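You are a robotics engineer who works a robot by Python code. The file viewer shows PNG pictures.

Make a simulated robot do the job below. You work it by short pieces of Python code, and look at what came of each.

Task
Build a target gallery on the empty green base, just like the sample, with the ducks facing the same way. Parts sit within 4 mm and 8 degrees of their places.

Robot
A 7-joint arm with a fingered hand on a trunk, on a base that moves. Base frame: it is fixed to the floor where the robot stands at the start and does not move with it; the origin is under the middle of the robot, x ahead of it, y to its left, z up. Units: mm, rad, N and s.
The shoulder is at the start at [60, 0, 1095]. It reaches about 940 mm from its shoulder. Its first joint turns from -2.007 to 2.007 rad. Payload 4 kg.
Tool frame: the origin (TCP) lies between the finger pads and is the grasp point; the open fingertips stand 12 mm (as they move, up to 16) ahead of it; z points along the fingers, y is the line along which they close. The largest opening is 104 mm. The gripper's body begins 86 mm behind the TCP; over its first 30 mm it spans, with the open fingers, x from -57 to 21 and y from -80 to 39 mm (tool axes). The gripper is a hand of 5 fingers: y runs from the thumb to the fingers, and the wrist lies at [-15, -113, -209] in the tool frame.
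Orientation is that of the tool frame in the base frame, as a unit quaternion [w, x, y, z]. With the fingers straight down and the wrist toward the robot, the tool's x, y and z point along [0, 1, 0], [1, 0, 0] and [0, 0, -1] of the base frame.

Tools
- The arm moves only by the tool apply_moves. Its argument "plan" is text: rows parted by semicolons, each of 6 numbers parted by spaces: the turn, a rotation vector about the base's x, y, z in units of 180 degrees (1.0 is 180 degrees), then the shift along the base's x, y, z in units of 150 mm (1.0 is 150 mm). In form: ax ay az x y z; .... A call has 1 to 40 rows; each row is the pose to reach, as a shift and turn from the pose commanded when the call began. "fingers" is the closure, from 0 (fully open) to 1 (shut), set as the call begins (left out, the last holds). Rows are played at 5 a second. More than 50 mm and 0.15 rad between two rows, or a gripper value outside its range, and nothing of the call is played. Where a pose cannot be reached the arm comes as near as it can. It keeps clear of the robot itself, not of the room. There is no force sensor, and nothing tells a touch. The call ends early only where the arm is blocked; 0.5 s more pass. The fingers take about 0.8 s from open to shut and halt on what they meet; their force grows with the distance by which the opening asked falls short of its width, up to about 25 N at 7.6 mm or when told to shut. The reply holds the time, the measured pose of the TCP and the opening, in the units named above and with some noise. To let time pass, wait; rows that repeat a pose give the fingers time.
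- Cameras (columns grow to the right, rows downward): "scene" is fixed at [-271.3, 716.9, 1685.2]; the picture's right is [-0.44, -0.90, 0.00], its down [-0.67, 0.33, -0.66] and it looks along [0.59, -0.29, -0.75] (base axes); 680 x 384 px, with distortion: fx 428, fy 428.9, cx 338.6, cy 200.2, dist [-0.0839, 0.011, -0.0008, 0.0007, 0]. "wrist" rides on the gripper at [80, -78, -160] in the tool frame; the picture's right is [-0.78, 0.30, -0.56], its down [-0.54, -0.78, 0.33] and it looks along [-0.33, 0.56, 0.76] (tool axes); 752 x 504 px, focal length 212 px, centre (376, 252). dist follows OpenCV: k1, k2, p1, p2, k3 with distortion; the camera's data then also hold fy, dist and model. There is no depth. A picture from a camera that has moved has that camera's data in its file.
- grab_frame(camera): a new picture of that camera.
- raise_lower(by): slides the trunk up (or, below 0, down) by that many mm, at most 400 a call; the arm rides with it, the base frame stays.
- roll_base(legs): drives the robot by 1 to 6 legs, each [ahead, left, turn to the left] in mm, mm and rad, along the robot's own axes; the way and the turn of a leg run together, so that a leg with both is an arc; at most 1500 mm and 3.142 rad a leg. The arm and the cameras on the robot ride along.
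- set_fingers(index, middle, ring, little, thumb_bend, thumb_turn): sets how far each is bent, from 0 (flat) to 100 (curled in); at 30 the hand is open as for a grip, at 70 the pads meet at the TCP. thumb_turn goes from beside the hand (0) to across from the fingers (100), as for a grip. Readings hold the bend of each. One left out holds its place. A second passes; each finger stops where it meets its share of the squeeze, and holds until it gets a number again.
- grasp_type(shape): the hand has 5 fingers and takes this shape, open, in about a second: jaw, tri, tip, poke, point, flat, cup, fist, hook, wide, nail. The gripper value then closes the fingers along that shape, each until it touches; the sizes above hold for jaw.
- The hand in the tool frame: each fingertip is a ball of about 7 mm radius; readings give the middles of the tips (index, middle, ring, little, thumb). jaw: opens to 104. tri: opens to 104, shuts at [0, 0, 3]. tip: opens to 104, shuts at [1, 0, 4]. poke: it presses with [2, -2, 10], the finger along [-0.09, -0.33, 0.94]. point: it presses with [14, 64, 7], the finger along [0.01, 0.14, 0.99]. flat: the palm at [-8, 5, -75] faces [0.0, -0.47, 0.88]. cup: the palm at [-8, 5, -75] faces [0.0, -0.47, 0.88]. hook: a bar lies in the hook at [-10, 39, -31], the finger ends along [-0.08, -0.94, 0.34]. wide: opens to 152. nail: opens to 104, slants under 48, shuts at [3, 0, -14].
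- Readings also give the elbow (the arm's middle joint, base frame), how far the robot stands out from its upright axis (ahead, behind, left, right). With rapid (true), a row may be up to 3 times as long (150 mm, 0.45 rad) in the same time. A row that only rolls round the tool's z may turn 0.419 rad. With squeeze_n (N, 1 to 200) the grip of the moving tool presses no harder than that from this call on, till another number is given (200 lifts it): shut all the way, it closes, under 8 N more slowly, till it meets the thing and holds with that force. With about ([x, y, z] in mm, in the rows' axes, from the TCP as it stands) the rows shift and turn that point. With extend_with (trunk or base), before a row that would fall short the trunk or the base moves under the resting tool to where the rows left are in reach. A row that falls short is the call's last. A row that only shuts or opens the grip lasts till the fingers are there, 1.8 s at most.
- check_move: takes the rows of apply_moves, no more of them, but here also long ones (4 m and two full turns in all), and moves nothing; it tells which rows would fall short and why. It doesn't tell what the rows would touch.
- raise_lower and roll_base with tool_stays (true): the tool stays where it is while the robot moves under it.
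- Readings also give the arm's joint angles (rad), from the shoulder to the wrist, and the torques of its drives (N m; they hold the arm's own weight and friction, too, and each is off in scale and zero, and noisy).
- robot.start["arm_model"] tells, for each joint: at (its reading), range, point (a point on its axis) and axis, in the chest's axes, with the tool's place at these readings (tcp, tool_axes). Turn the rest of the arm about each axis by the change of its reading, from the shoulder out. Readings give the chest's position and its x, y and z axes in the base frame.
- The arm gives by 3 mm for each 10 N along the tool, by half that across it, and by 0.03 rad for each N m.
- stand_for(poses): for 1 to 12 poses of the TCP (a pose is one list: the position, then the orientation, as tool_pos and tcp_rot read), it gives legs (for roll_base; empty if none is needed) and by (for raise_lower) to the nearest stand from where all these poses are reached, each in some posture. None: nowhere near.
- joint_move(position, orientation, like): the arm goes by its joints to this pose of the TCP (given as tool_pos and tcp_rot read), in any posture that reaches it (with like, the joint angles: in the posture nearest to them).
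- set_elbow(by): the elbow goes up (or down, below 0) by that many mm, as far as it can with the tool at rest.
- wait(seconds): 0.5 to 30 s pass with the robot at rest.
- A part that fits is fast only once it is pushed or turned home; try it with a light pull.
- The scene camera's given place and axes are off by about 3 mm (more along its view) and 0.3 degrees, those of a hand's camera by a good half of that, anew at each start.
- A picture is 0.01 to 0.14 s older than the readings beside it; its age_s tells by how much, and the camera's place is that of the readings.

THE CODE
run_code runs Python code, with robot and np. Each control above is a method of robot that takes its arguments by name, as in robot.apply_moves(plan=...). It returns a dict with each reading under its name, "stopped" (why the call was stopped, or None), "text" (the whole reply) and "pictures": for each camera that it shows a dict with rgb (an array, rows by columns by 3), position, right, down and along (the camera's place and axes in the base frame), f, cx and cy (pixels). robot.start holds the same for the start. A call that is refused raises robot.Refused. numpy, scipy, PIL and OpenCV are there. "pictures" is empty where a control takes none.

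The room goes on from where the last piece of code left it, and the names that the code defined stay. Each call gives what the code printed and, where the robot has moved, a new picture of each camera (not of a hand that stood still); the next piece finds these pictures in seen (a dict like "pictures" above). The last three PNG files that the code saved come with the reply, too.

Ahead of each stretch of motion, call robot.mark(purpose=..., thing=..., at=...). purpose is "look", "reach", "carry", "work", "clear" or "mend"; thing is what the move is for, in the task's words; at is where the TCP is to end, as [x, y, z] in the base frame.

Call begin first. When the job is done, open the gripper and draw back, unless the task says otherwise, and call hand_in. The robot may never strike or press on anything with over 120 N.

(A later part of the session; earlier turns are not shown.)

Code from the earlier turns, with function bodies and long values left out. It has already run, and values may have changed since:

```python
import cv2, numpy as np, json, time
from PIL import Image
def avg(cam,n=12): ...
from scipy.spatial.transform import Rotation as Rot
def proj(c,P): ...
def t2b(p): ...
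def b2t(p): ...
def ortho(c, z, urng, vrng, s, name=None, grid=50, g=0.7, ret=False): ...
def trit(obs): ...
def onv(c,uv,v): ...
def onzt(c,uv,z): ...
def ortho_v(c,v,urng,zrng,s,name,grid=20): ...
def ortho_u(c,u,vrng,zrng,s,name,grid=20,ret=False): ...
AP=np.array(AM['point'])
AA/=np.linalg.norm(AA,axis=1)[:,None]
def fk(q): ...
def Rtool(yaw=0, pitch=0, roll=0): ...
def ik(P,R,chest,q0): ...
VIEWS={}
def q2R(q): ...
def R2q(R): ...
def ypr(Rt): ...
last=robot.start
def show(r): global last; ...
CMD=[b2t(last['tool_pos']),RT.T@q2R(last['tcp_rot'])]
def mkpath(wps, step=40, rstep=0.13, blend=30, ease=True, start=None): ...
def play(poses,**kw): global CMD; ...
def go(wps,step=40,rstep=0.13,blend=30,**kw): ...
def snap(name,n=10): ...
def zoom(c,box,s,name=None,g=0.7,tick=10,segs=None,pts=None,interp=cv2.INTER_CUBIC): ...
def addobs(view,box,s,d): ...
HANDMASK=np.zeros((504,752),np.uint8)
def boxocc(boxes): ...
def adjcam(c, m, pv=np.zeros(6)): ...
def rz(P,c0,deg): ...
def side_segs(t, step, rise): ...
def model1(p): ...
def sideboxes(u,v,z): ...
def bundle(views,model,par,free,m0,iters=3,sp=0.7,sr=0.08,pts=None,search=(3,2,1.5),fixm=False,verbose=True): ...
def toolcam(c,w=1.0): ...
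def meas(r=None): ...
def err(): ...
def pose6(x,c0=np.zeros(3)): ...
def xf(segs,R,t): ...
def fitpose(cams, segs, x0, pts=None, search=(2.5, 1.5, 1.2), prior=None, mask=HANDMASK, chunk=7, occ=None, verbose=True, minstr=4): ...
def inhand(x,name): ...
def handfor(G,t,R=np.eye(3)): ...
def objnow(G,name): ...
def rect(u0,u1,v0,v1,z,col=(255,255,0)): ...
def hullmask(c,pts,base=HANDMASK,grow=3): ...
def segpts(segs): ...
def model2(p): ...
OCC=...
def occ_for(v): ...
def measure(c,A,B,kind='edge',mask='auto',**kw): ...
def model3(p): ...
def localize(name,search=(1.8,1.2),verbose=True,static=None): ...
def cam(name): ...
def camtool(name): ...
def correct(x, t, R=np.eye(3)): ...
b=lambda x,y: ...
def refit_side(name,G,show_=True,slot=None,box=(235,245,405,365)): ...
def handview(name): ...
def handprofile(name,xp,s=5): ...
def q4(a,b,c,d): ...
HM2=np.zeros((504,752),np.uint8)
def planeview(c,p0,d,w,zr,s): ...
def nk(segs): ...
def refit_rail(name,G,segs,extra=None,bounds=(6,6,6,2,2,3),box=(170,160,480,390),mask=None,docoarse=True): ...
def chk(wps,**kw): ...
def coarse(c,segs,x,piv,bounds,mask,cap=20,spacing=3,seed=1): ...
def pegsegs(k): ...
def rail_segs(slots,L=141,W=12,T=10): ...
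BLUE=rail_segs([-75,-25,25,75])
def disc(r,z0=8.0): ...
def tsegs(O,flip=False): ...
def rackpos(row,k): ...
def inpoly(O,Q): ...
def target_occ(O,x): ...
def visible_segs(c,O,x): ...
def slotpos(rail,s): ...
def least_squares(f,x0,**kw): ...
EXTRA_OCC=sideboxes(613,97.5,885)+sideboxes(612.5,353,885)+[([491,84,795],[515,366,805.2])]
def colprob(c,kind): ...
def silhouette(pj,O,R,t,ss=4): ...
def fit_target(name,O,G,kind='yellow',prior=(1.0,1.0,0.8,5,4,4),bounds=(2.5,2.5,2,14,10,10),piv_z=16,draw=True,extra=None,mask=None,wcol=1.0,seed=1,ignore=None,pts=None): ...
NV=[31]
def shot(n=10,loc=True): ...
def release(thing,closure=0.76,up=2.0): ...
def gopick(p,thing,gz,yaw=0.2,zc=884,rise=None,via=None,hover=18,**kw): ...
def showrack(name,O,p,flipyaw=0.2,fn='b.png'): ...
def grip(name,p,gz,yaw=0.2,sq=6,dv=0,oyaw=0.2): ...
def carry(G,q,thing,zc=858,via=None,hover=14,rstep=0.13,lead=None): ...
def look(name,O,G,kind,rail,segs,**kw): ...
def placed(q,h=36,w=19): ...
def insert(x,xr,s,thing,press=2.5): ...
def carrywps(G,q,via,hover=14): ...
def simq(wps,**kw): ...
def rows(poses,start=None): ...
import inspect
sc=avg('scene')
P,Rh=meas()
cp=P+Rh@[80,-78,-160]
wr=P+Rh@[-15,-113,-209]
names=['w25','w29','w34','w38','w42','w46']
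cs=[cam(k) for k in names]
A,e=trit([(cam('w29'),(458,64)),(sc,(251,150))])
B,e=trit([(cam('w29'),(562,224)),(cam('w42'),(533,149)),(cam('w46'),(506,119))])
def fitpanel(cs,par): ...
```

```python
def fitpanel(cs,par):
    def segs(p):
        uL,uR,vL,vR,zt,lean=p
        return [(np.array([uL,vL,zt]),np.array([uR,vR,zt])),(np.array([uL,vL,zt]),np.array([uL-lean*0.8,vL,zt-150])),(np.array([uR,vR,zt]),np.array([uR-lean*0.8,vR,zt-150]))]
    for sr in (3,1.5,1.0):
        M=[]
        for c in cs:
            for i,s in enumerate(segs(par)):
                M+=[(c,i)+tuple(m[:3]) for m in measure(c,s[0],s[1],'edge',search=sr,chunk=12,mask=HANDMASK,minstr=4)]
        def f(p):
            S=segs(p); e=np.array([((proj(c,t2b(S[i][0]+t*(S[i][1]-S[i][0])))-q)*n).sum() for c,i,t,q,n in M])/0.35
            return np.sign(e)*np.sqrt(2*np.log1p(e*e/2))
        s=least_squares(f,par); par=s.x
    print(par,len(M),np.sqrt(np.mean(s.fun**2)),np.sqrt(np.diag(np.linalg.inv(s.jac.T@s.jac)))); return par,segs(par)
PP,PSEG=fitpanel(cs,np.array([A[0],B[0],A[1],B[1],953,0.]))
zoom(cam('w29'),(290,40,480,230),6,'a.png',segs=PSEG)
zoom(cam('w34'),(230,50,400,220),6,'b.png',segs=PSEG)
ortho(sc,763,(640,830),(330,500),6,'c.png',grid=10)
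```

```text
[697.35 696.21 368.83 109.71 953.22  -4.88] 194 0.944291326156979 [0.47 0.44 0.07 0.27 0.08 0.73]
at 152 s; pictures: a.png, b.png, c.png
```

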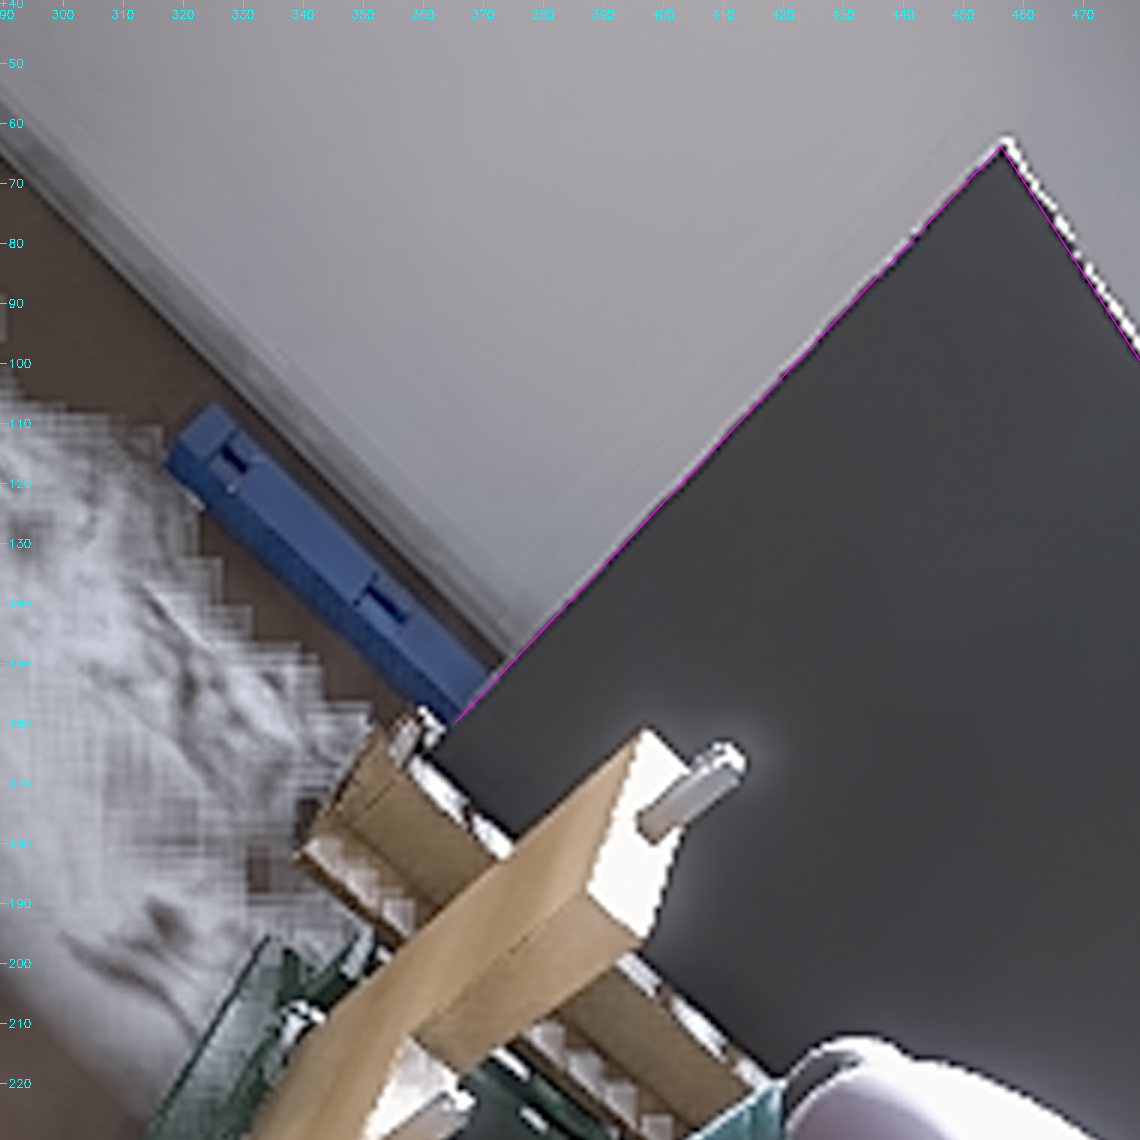

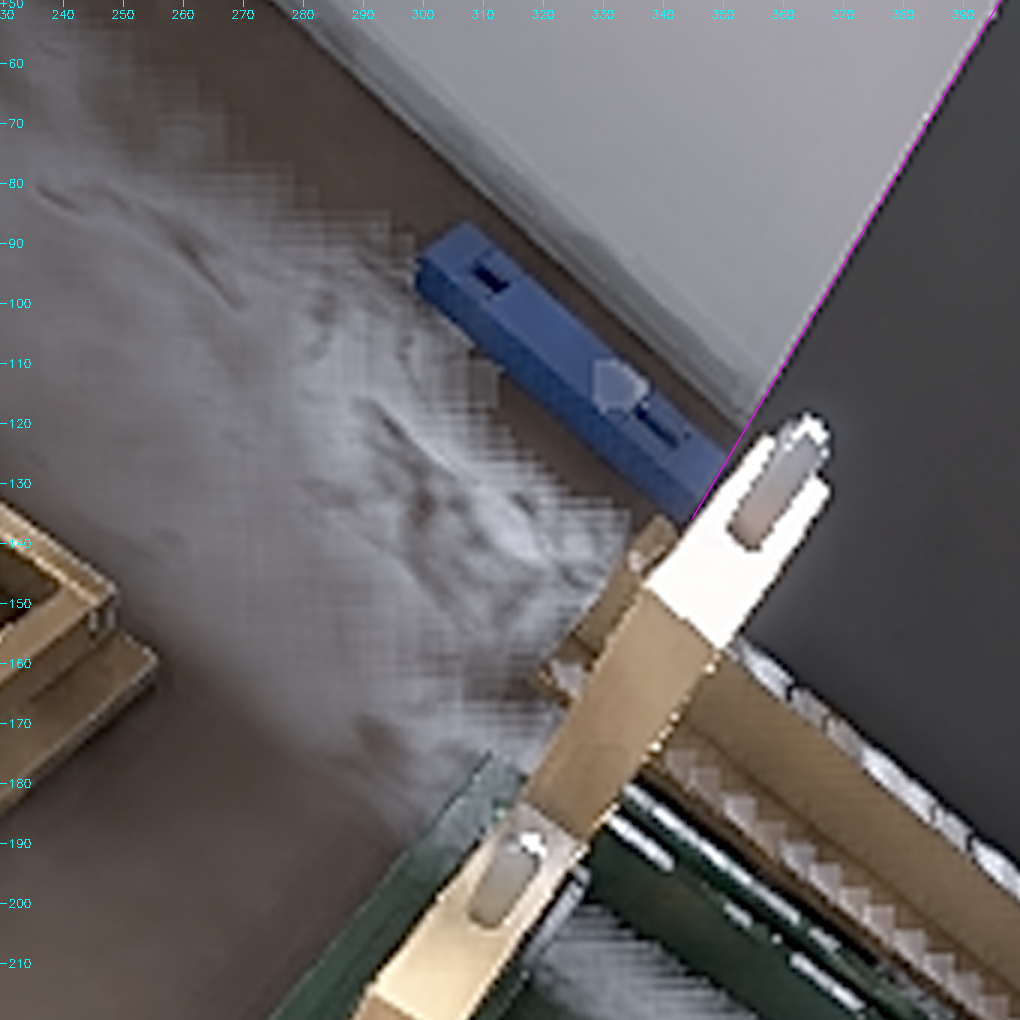

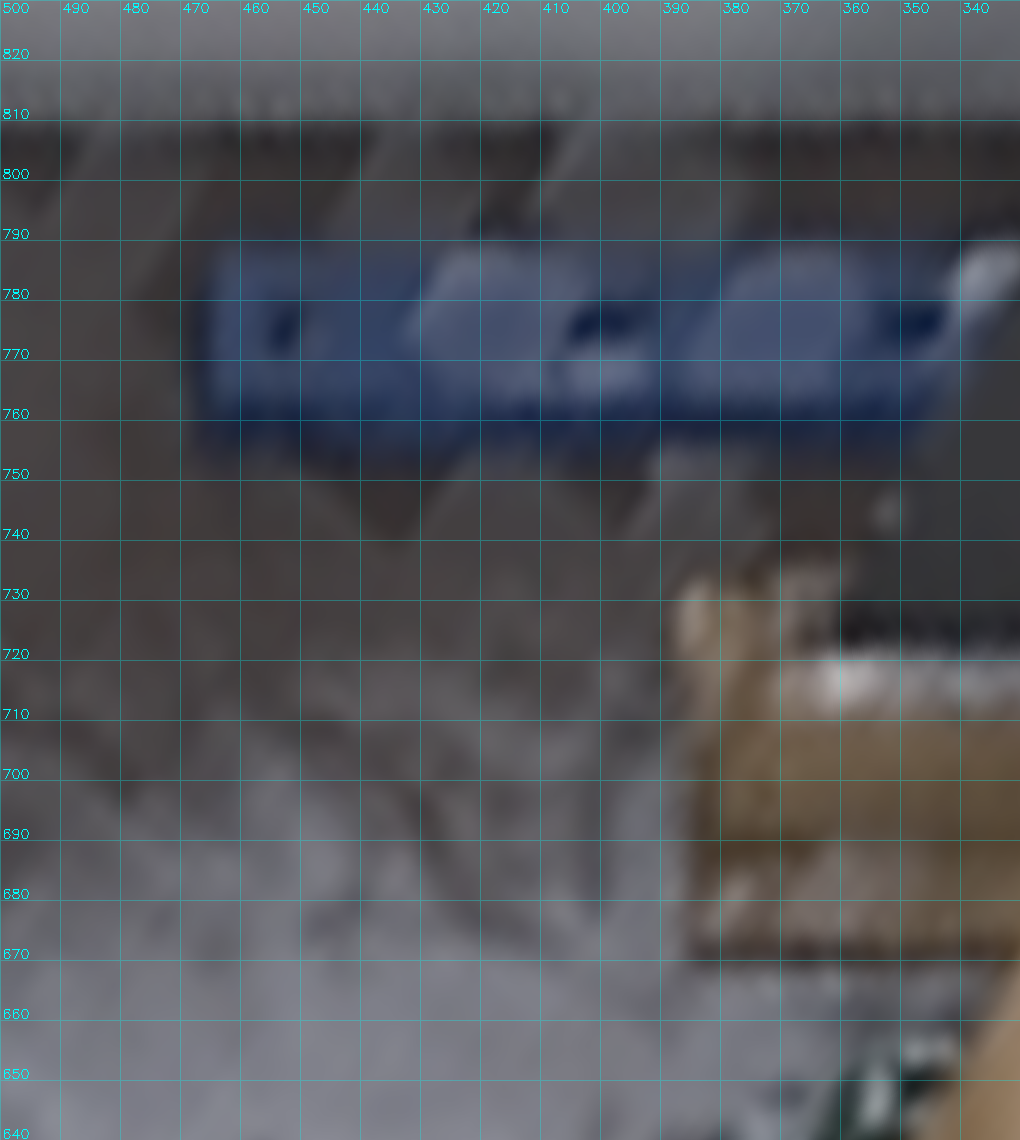

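```python
am=robot.start['arm_model']; print({k:(v if k!='joints' else None) for k,v in am.items()} if isinstance(am,dict) else am)
print(AA[-1],AP[-1])
cw=cam('w47'); Pw,Rw=camtool('w47')
def handspheres(yt=7.0):
    S=[]
    def chain(pts,n=3):
        for (a,ra),(b,rb) in zip(pts[:-1],pts[1:]):
            for t in np.linspace(0,1,n+1)[:-1]: S.append(np.r_[np.array(a)*(1-t)+np.array(b)*t,ra*(1-t)+rb*t])
        S.append(np.r_[pts[-1][0],pts[-1][1]])
    yp=30+(yt-7)*0.55
    for x in (9,-9): chain([((x,yt,4),7.5),((x,(yt+yp)/2+3,-12),8.5),((x*1.1,yp,-36),10),((x*1.2,28,-74),12)])
    chain([((-26,-5,-62),8),((-27,-12,-42),9),((-27,3,-30),10),((-28,26,-74),12)])
    chain([((-38,-6,-66),8),((-44,0,-42),9),((-46,20,-78),12)])
    for x in (6,-17,-40): chain([((x,24,-80),14),((x,-10,-102),17),((x*0.6-6,-42,-130),22)])
    chain([((0,-yt,3),8),((2,-yt-12,-20),11),((3,-38-yt*0.3,-52),16),((0,-52,-92),22)])
    S.append([-15,-70,-166,47]); S.append([-15,-113,-209,50]); S.append([80,-78,-160,26]); S.append([50,-80,-172,10])
    return np.array(S,float)
HS=handspheres(7)
im=zoom(cw,(200,100,752,504),2.5,None,tick=50)
for s in HS[:-2]:
    p=t2b(Pw+Rw@s[:3]); uv=proj(cw,p); d=np.linalg.norm(p-cw['position']); 
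    cv2.circle(im,(int((uv[0]-200)*2.5),int((uv[1]-100)*2.5)),int(2.5*212*s[3]/((p-cw['position'])@cw['along']+1e-9)) if (p-cw['position'])@cw['along']>20 else 3,(0,255,0),1)
Image.fromarray(im).save('a.png')
im=zoom(sc,(330,110,450,210),10,None)
for s in HS:
    p=t2b(Pw+Rw@s[:3]); uv=proj(sc,p); cv2.circle(im,(int((uv[0]-330+.5)*10),int((uv[1]-110+.5)*10)),int(10*428*s[3]/((p-sc['position'])@sc['along'])),(0,255,0),1)
Image.fromarray(im).save('b.png')
```

```text
{'at': [1.94849, 0.41644, 1.71671, 2.01603, -0.3735, 0.57927, -0.1035], 'range': [[-1.95477, 1.95477], [-0.31416, 2.70526], [-2.56563, 2.56563], [0.03491, 2.6529], [-2.86234, 2.86234], [-2.00713, 2.00713], [-3.00197, 3.00197]], 'point': [[59.5, 0.1, -99.9], [59.4, 0.1, 0.1], [43.7, -39.4, 96.2], [7.1, -131.5, 320.2], [112.2, -137.7, 282.1], [335.6, -151.0, 201.1], [377.7, -151.0, 145.2]], 'axis': [[0.0005, -0.0001, -1.0], [0.9295, -0.3688, 0.0005], [-0.1496, -0.3759, 0.9145], [0.1983, 0.8947, 0.4002], [0.9386, -0.0558, -0.3404], [0.0817, 0.9947, 0.0621], [0.6021, 0.0004, -0.7984]], 'slides': [False, False, False, False, False, False, False], 'tcp': [449.1, -135.9, -8.1], 'tool_axes': [[-0.0008, 1.0, 0.0], [1.0, 0.0008, 0.0003], [0.0003, 0.0, -1.0]]}
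[ 0.6  0.  -0.8] [ 377.7 -151.   145.2]
at 152 s; pictures: a.png, b.png
```

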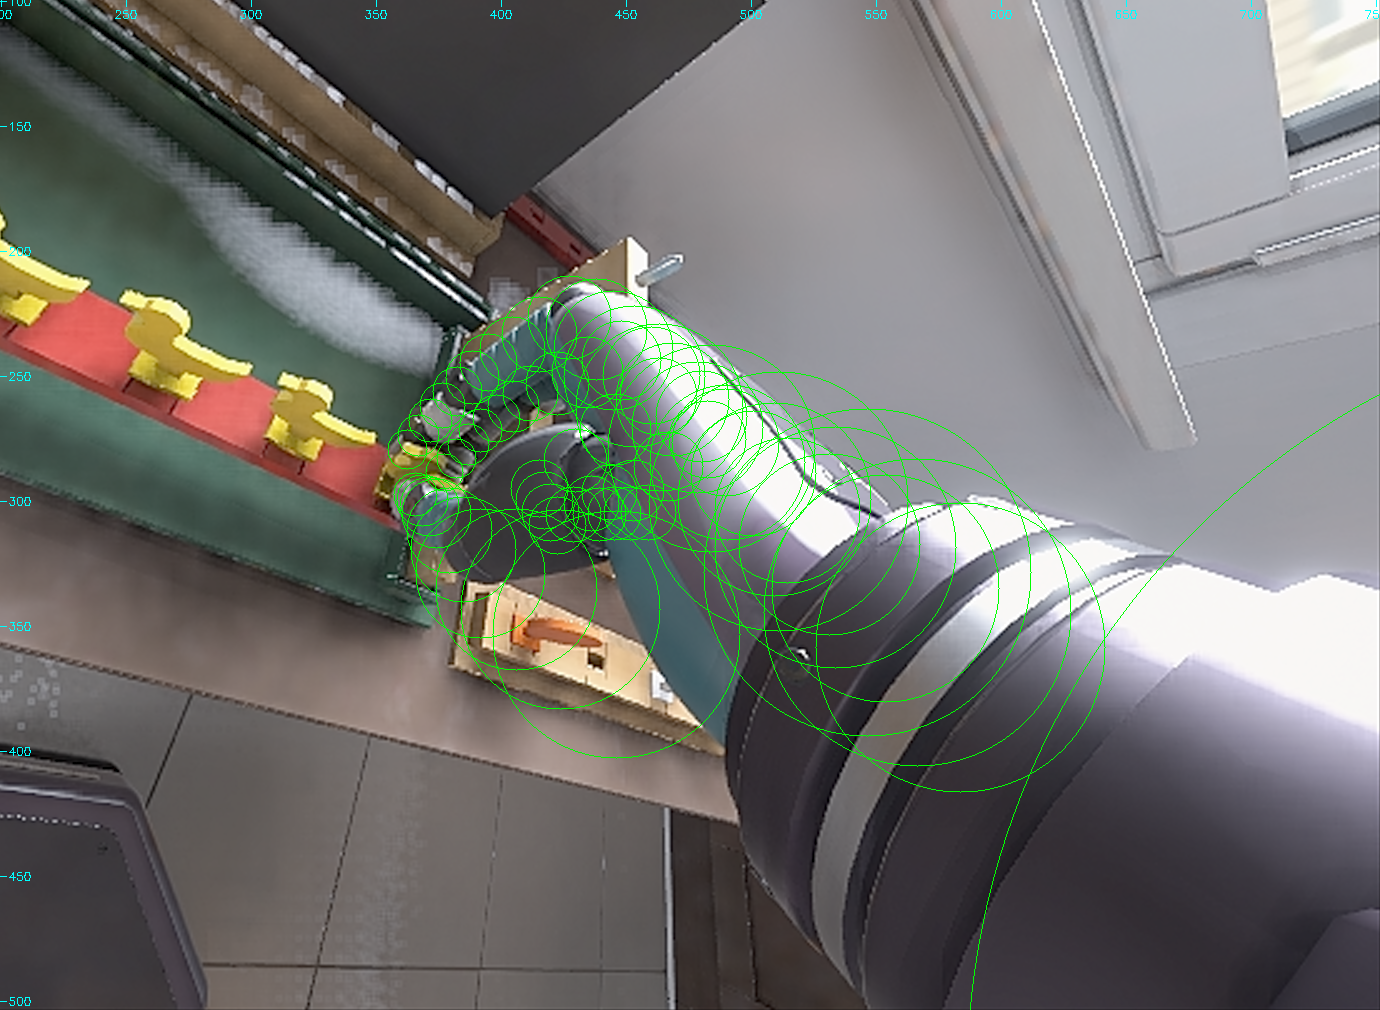

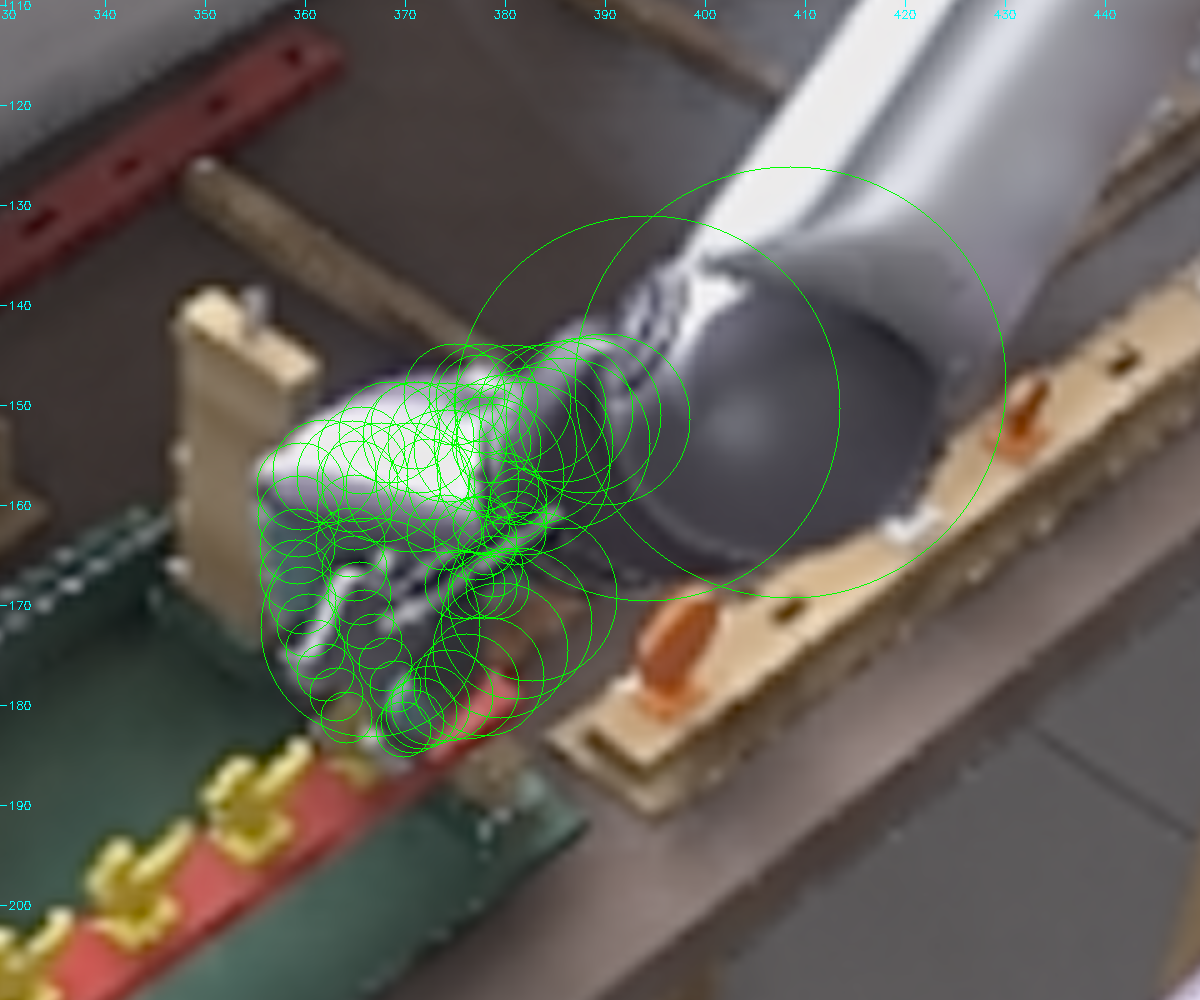

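```python
def handspheres(yt=7.0):
    S=[];N=[]
    def chain(nm,pts,n=3):
        for (a,ra),(b,rb) in zip(pts[:-1],pts[1:]):
            for t in np.linspace(0,1,n+1)[:-1]: S.append(np.r_[np.array(a)*(1-t)+np.array(b)*t,ra*(1-t)+rb*t]); N.append(nm)
        S.append(np.r_[pts[-1][0],pts[-1][1]]); N.append(nm)
    yp=28+(yt-7)*0.68
    for x in (9,-9): chain('finger',[((x,yt,4),7.5),((x,(yt+yp)/2+3,-12),8.5),((x*1.1,yp,-36),10),((x*1.2,28,-74),12)])
    chain('ring',[((-26,-5,-62),8),((-27,-12,-42),9),((-27,3,-30),10),((-28,26,-74),12)])
    chain('little',[((-38,-6,-66),8),((-44,0,-42),9),((-46,20,-78),12)])
    for x in (6,-17,-42): chain('palm',[((x,24,-80),14),((x,-10,-102),16),((x*0.5-7,-40,-122),22)])
    chain('thumb',[((0,-yt,3),8),((1,-yt-7,-15),10),((2,-22-yt*0.5,-50),15),((2,-30,-90),20)])
    chain('flange',[((-15,-56,-133),36),((-15,-71,-153),41),((-15,-113,-209),45)],2)
    S.append([80,-78,-160,26]);N.append('camera'); S.append([50,-80,-168,10]);N.append('camera')
    return np.array(S,float),N
def obox(lo,hi,yaw=0,org=(0,0,0)):
    lo=np.array(lo,float);hi=np.array(hi,float); R=Rot.from_euler('z',yaw,degrees=True).as_matrix()
    return (R@((lo+hi)/2)+np.array(org),R,(hi-lo)/2)
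SO=(585,573,0); SY=17.6   # sample front right corner
OB={'wall':obox([825,-600,0],[900,1000,2000]),'sill':obox([765,-330,999],[900,1000,1027]),
 'panel':obox([696,109,760],[706,369,954]),'pstand':obox([672,97,758],[734,386,764]),'pstand2':obox([686,100,758],[718,380,792]),
 'sideL':obox([568,347,760],[613,359,885]),'pegL':obox([587,349,885],[594,357,904]),'sideL1':obox([524,347,760],[569,359,840]),'pegL1':obox([543,349,840],[550,357,859]),
 'sideR':obox([568,92,760],[613,103,885]),'pegR':obox([587,94,885],[594,101,904]),'sideR1':obox([524,92,760],[569,103,840]),'pegR1':obox([543,94,840],[550,101,859]),
 'rail1':obox([491,83,795],[515,366,814]),'ducks':obox([497,112,805],[510,334,840]),'base':obox([468,76,758],[646,376,786]),
 'stands':obox([458,433,758],[605,541,783]),'racks':obox([462,-335,758],[572,62,777]),'targN':obox([475,-320,758],[484,50,826]),'targF':obox([550,-320,758],[559,50,826]),
 's_base':obox([0,0,758],[178,300,786],SY,SO),'s_low':obox([22,8,760],[48,292,815],SY,SO),'s_ducks':obox([30,38,760],[42,262,842],SY,SO),'s_blue':obox([58,8,760],[92,292,860],SY,SO),'s_discs':obox([75,52,760],[84,240,903],SY,SO),
 's_top':obox([102,8,760],[146,292,904],SY,SO),'s_diam':obox([118,44,760],[128,256,935],SY,SO),'s_panel':obox([163,19,760],[172,281,954],SY,SO),'s_sign':obox([158,65,900],[172,240,995],SY,SO)}
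def railspheres(G=None,L=141):
    S=np.array([[du,v,-5,6.5] for v in np.linspace(-L+5,L-5,35) for du in (-6.5,6.5)],float)
    if G is not None: S[:,:3]=S[:,:3]@G[0].T+G[1]
    return S
def clear(poses,yt=7.0,held=None,skip=(),top=6,thr=25):
    S,N=handspheres(yt)
    if held is not None: S=np.r_[S,held]; N=N+['held']*len(held)
    N=np.array(N); res={}
    for k,(P,R) in enumerate(poses):
        C=S[:,:3]@R.T+P
        for nm,(c,Rb,h) in OB.items():
            if nm in skip: continue
            d=np.abs((C-c)@Rb)-h; d=np.linalg.norm(np.maximum(d,0),axis=1)+np.minimum(d.max(1),0)-S[:,3]
            i=d.argmin()
            if d[i]<res.get(nm,(1e9,))[0]: res[nm]=(round(float(d[i]),1),str(N[i]),np.round(P).astype(int).tolist())
    out=sorted(res.items(),key=lambda a:a[1][0])[:top]
    for nm,r in out:
        if r[0]<thr: print('   ',nm,r)
def dense(wps,start=None,**kw):
    return mkpath([w[:2]+(6,) if len(w)>1 else w for w in [tuple(w) for w in wps]],rstep=0.03,start=start,**kw)
print('first grip'); clear([(np.array([770.,444,772]),Rtool(0))],yt=24)
Gd=inh=(Rtool(0).T@np.eye(3),Rtool(0).T@(np.array([773,320,768.])-[773,444,772]))
for psi,T in [(15,(706,560)),(20,(688,562)),(25,(672,562))]:
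    print('psi',psi); st=(np.array([773,444,772.]),Rtool(0)); 
    ps=dense([([768,480,774],Rtool(psi*0.15)),([T[0],T[1],774],Rtool(psi))],start=st); clear(ps,19,railspheres(Gd))
    d=np.array([-np.sin(np.radians(psi)),np.cos(np.radians(psi)),0]); cen=np.r_[T,772]-124*d; print('  centre',cen)
    for off in (0,12,24): print('  regrip',off); clear([(cen+off*d,Rtool(psi))],yt=27)
```

```text
first grip
    wall (5.4, 'finger', [770, 444, 772])
    panel (19.0, 'flange', [770, 444, 772])
psi 15
    pstand (5.1, 'held', [708, 558, 774])
    wall (6.2, 'finger', [773, 447, 772])
    panel (21.5, 'flange', [773, 447, 772])
    pstand2 (22.1, 'held', [708, 558, 774])
    s_top (22.9, 'camera', [744, 511, 774])
  centre [738.09 440.23 772.  ]
  regrip 0
    panel (3.5, 'flange', [738, 440, 772])
  regrip 12
    panel (15.2, 'flange', [735, 452, 772])
  regrip 24
psi 20
    pstand (3.8, 'held', [694, 556, 774])
    wall (6.2, 'finger', [773, 447, 772])
    pstand2 (20.8, 'held', [694, 556, 774])
    panel (21.4, 'flange', [773, 447, 772])
    s_base (22.9, 'finger', [688, 562, 774])
  centre [730.41 445.48 772.  ]
  regrip 0
    panel (5.8, 'flange', [730, 445, 772])
  regrip 12
    panel (17.5, 'flange', [726, 457, 772])
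  regrip 24
psi 25
    pstand (3.6, 'held', [692, 545, 774])
    wall (6.2, 'finger', [773, 447, 772])
    s_base (15.4, 'finger', [672, 562, 774])
    s_top (18.5, 'finger', [672, 562, 774])
    pstand2 (20.6, 'held', [692, 545, 774])
    panel (21.3, 'flange', [773, 447, 772])
  centre [724.4  449.62 772.  ]
  regrip 0
    panel (6.4, 'flange', [724, 450, 772])
  regrip 12
    panel (18.1, 'flange', [719, 460, 772])
  regrip 24
at 152 s; pictures: none, as the robot has not moved
```

```python
xb=fitpose([cam('w29'),cam('w34'),cam('w25')],BLUE,[773,320,768,0,0,0],search=(2,1.2,1),prior=[3,3,0.3,0.1,0.3,1.5],occ=boxocc([([696,108,760],[706,370,954]),([672,97,758],[734,386,764]),([686,100,758],[718,380,792]),([568,347,760],[613,359,905])]),minstr=2.5)
wps=[(np.r_[CMD[0][:2],890],None,28),([510,330,897],Rtool(0)),([560,430,900],None),([690,452,880],None),([764,446,822],None,30),([769,445,793],None,16)]
clear(dense(wps,blend=35)[3:],24); print(chk(wps,blend=35))
psi=16;T=(708,562); d=np.array([-np.sin(np.radians(psi)),np.cos(np.radians(psi)),0])
st=(np.array([772,444,772.]),Rtool(0)); clear(dense([([766,485,774],Rtool(3)),([T[0],T[1],774],Rtool(psi))],start=st),19,railspheres(Gd))
cen=np.r_[T,772]-124*d; Pg=cen+12*d; print(Pg)
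Gc=(Rtool(psi).T@Rot.from_euler('z',psi,degrees=True).as_matrix(),Rtool(psi).T@(cen-[0,0,4]-Pg))
ex=[(Pg+[0,0,40],None),([715,462,875],Rtool(19)),([695,462,930],Rtool(20)),([688,455,978],Rtool(20)),([610,380,975],Rtool(10)),([550,245,935],Rtool(0)),([548,238,885],Rtool(0))]
print('exit'); clear(dense(ex,start=(Pg,Rtool(psi)),blend=25),19,railspheres(Gc),top=9)
print('exit2')
ex=[(Pg+[0,0,40],None),([715,468,850],Rtool(26)),([665,470,890],Rtool(48)),([610,465,925],Rtool(40)),([565,380,935],Rtool(12)),([549,245,930],Rtool(0)),([548,238,885],Rtool(0))]
clear(dense(ex,start=(Pg,Rtool(psi)),blend=25),19,railspheres(Gc),top=9)
```

```text
fit [773.22 319.35 768.02  -0.    -0.07   0.33] sd [0.78 0.37 0.29 0.1  0.27 0.37] n [26, 27, 14] rms 0.76
    wall (6.4, 'finger', [769, 445, 793])
    ducks (7.3, 'thumb', [505, 133, 841])
    sideL (9.0, 'finger', [531, 372, 898])
    sideR1 (10.9, 'finger', [505, 133, 841])
    pegR1 (11.8, 'finger', [505, 133, 841])
    pegL (14.2, 'finger', [534, 377, 898])
True
    wall (7.2, 'finger', [772, 447, 772])
    pstand (10.2, 'held', [717, 550, 774])
    panel (21.7, 'flange', [772, 447, 772])
    s_top (22.1, 'camera', [746, 512, 774])
    s_discs (24.9, 'camera', [713, 555, 774])
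[738.87 454.34 772.  ]
exit
    panel (1.8, 'held', [687, 454, 969])
    sideL (6.6, 'held', [548, 239, 894])
    sideR (6.6, 'held', [548, 239, 894])
    pegL1 (10.6, 'held', [548, 238, 885])
    pegR1 (10.6, 'held', [548, 238, 885])
    pstand (11.0, 'held', [739, 454, 775])
    sill (13.6, 'palm', [702, 462, 912])
    s_blue (24.0, 'held', [716, 461, 873])
    s_top (24.1, 'held', [712, 462, 884])
exit2
    panel (-11.1, 'held', [612, 460, 922])
    sideL (6.8, 'held', [548, 239, 894])
    sideR (6.8, 'held', [548, 239, 894])
    pegL1 (10.6, 'held', [548, 238, 885])
    pegR1 (10.6, 'held', [548, 238, 885])
    pstand (11.0, 'held', [739, 454, 775])
    pegL (12.2, 'held', [582, 411, 931])
    s_blue (15.1, 'held', [701, 469, 861])
    s_top (24.9, 'held', [721, 464, 841])
at 152 s; pictures: scene, wrist
```

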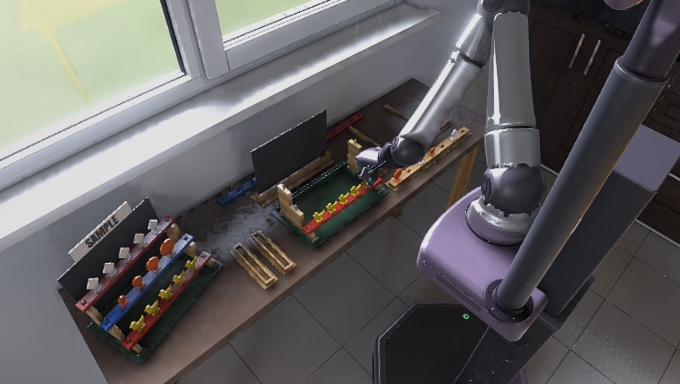

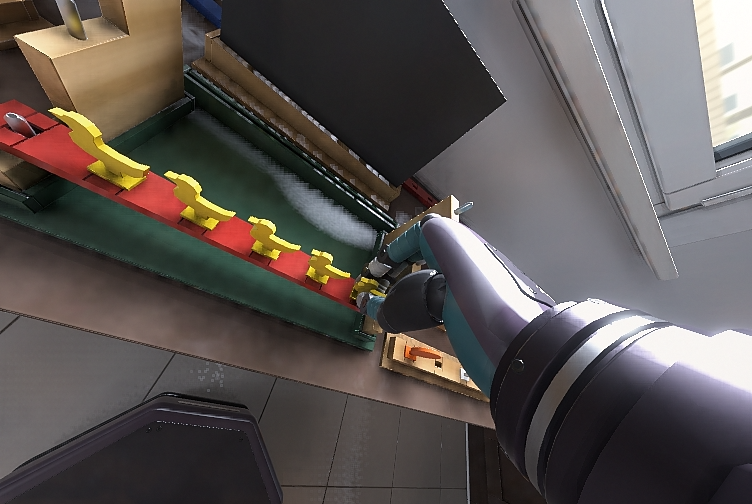

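```python
release('fifth duck')
wps=[(np.r_[CMD[0][:2],895],None,28),([508,330,915],Rtool(0.3)),([570,430,915],None),([690,452,880],None),([760,446,824],None,30),([767,445,792],None,16)]
clear(dense(wps,blend=35)[5:],24)
if chk(wps,blend=35):
    robot.mark(purpose='reach',thing='free end of the blue rail',at=t2b(np.array([770,444,772.])).tolist())
    r=go(wps,blend=35,fingers=0.68); print(r['fingertips'])
    n=shot()
    c=cam(n); xb=fitpose([c],BLUE,xb,search=(2.5,1.2,1),prior=[3,3,0.4,0.1,0.3,1.],mask=HM2,minstr=2.5)
    zoom(c,(260,170,480,360),6,'a.png',segs=nk(xf(BLUE,*pose6(xb))),g=0.5)
```

```text
t 152.7 stop None | tcp(t) [505.29 131.57 824.9 ] ypr [-4.88  2.29  3.01] w 22.5 | q [0.716, 0.848, 0.784, 2.377, 0.632, -0.801, -0.915] elbow [ 330.  -40. 1323.]
   err [-0.17 -1.07  1.92] [-0.17  0.31  0.17] rows 2 torq [0.6, -13.98, 2.6, -1.03, -0.51, -0.6, -0.01]
    wall (8.4, 'finger', [767, 445, 792])
    ducks (11.2, 'thumb', [505, 133, 856])
    pegR1 (14.1, 'finger', [505, 133, 856])
    sideR1 (15.1, 'finger', [505, 133, 856])
    panel (19.6, 'flange', [767, 445, 792])
    pegL (19.9, 'finger', [537, 376, 915])
t 157.4 stop None | tcp(t) [765.   443.73 791.8 ] ypr [ 0.61 -0.34  0.11] w 33.6 | q [-0.145, 1.349, 0.785, 1.044, 1.491, -0.787, -1.759] elbow [ 468.  181. 1172.]
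   err [-2.   -1.27 -0.2 ] [-0.11  0.34  0.31] rows 20 torq [0.07, -24.21, 3.53, -4.17, -0.72, 0.26, 0.04]
[[7.4, 24.2, 4.5], [-8.1, 24.3, 4.4], [-24.9, -7.3, -55.3], [-36.1, -8.8, -62.1], [0.1, -24.3, 2.9]]
Traceback (most recent call last):
  File "code56", line 5, in shot
    if loc: localize(name)
            ~~~~~~~~^^^^^^
  File "code23", line 15, in localize
    s=least_squares(f,pv); pv=s.x
  File "code52", line 6, in least_squares
    return _so.least_squares(f,x0,**kw)
           ~~~~~~~~~~~~~~~~~^^^^^^^^^^^
  File "code23", line 13, in f
    e=((proj(adjcam(c0,MC,pv),t2b(A[i]+t[:,None]*(B[i]-A[i])))-q)*n).sum(1)/0.35
                                  ~^^^
IndexError: arrays used as indices must be of integer (or boolean) type
at 157 s; pictures: scene, wrist
```

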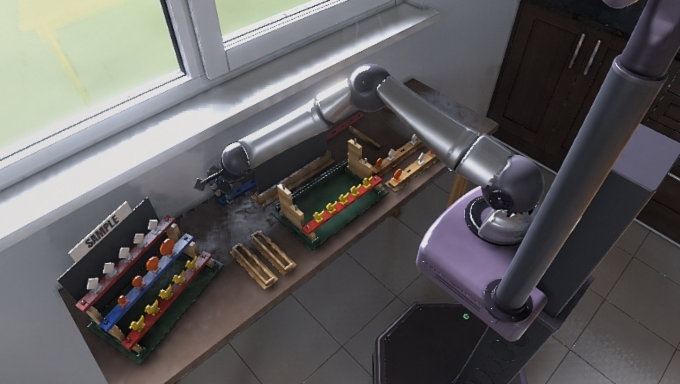

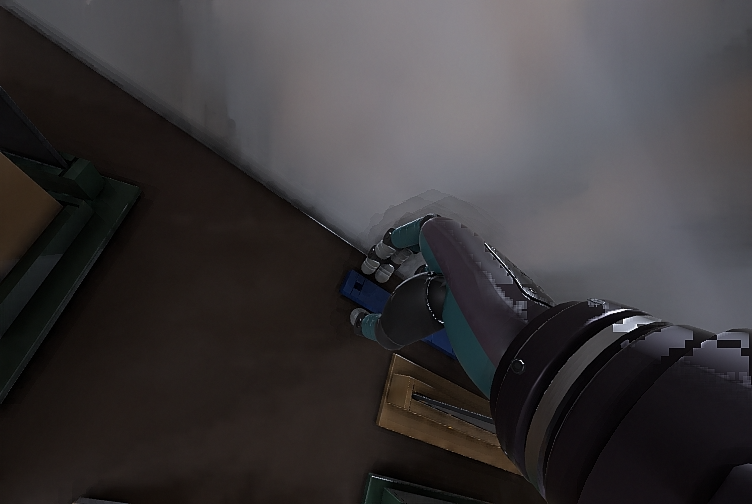

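```python
n='w%d'%NV[0]; print(n); c=cam(n)
def bright(c,k):
    d=dict(c); d['f32']=np.clip(c.get('f32',c['rgb']).astype(np.float32)*k,0,255); d['rgb']=d['f32'].astype(np.uint8)
    for kk in list(d):
        if kk not in ('rgb','f32','position','right','down','along','f','cx','cy','fy','dist','mask','model'): print('key',kk,type(d[kk]))
    return d
cb=bright(c,3)
zoom(cb,(300,190,520,480),4.5,'a.png',segs=nk(xf(BLUE,*pose6(xb)))+[([813,300,758],[813,600,758]),([733,385,763],[733,300,763]),([733,385,763],[672,385,763])],g=0.6)
ortho(cb,768,(720,830),(380,490),8,'b.png',grid=10)
```

```text
w48
key age_s <class 'float'>
key std <class 'numpy.float32'>
key r <class 'dict'>
at 157 s; pictures: a.png, b.png
```

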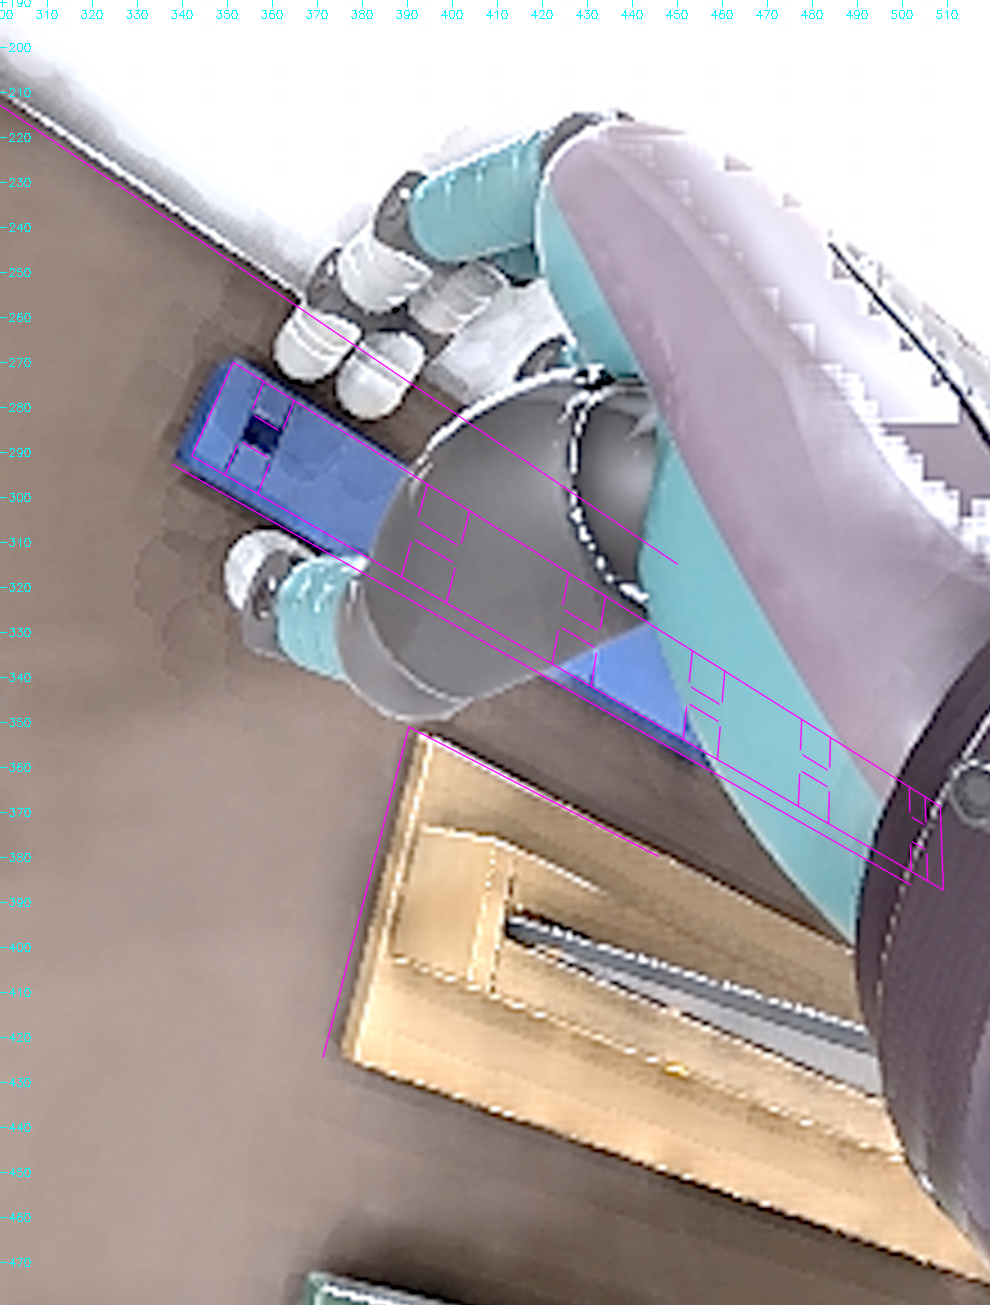

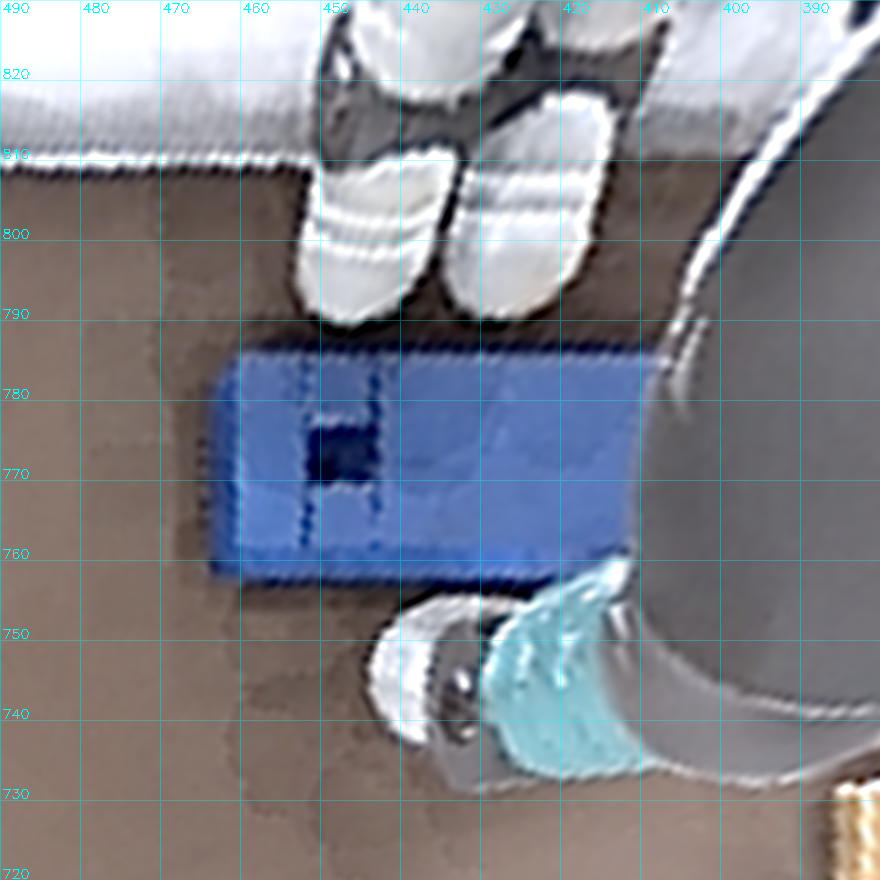

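```python
_loc=localize
def shot(n=10,loc=True,gain=None):
    NV[0]+=1; name='w%d'%NV[0]; snap(name,n)
    v=VIEWS[name]
    if gain:
        v['f32']=np.clip(v['f32']*gain,0,255); v['rgb']=v['f32'].astype(np.uint8)
    if loc:
        try: localize(name)
        except Exception as e: print('no localisation')
    return name
print(VIEWS['w48'].keys())
r=go([([772.4,445,783],None,7),([772.4,445,768],None,5)],blend=2)
print(r['fingertips'])
```

```text
dict_keys(['position', 'right', 'down', 'along', 'f', 'cx', 'cy', 'age_s', 'rgb', 'f32', 'std', 'r'])
t 159.1 stop None | tcp(t) [768.36 446.89 778.1 ] ypr [0.61 1.85 0.2 ] w 32.5 | q [-0.171, 1.384, 0.754, 1.014, 1.438, -0.757, -1.709] elbow [ 467.  189. 1162.]
   err [-4.04  1.89 10.1 ] [-0.19 -1.86  0.31] rows 6 torq [4.98, -16.98, -1.08, -5.71, -0.76, -0.04, 0.09]
[[7.4, 24.2, 4.5], [-8.6, 20.2, 2.3], [-24.9, -7.3, -55.3], [-36.1, -8.8, -62.1], [0.1, -24.3, 2.9]]
at 159 s; pictures: scene, wrist
```

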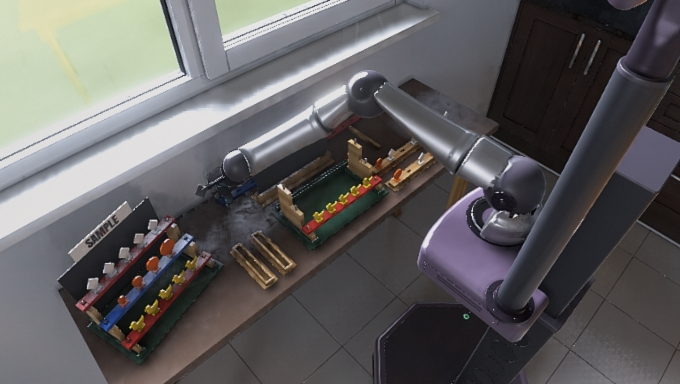

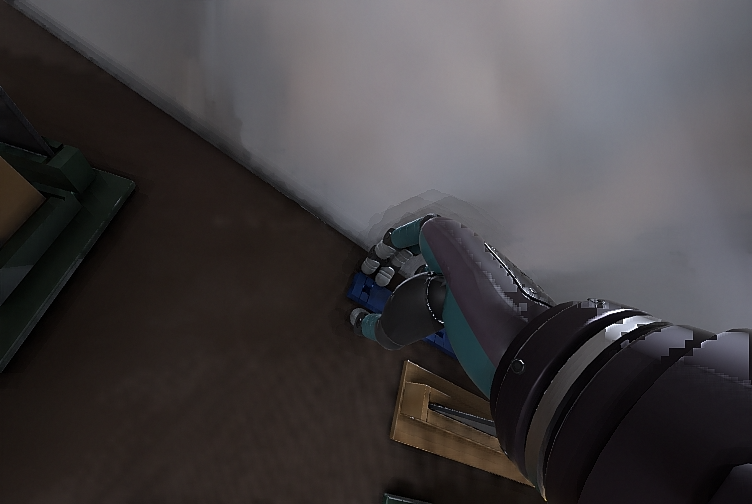

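```python
n=shot(gain=3,loc=False); c=cam(n)
P,Rh=camtool(n); tips=[P+Rh@np.array(t) for t in last['fingertips']]; print(np.round(tips,1), last['bend'])
zoom(c,(320,200,460,350),7,'a.png',segs=nk(xf(BLUE,*pose6(xb)))[:6],g=0.8,pts=tips)
c0=dict(c); c0['f32']=c['f32']/3*1.5
zoom(bright(cam('w48'),1.8),(340,170,520,300),7,'b.png',g=1.0)
zoom(seen['wrist'],(340,170,520,300),7,'c.png',g=0.6)
```

```text
[[792.6 454.5 774.1]
 [788.7 438.5 776.2]
 [759.5 422.1 833. ]
 [757.9 410.9 839.8]
 [744.2 446.7 774.2]] [57.0, 61.0, 95.0, 96.0, 57.0, 100.0]
key age_s <class 'float'>
key std <class 'numpy.float32'>
key r <class 'dict'>
at 159 s; pictures: a.png, b.png, c.png
```

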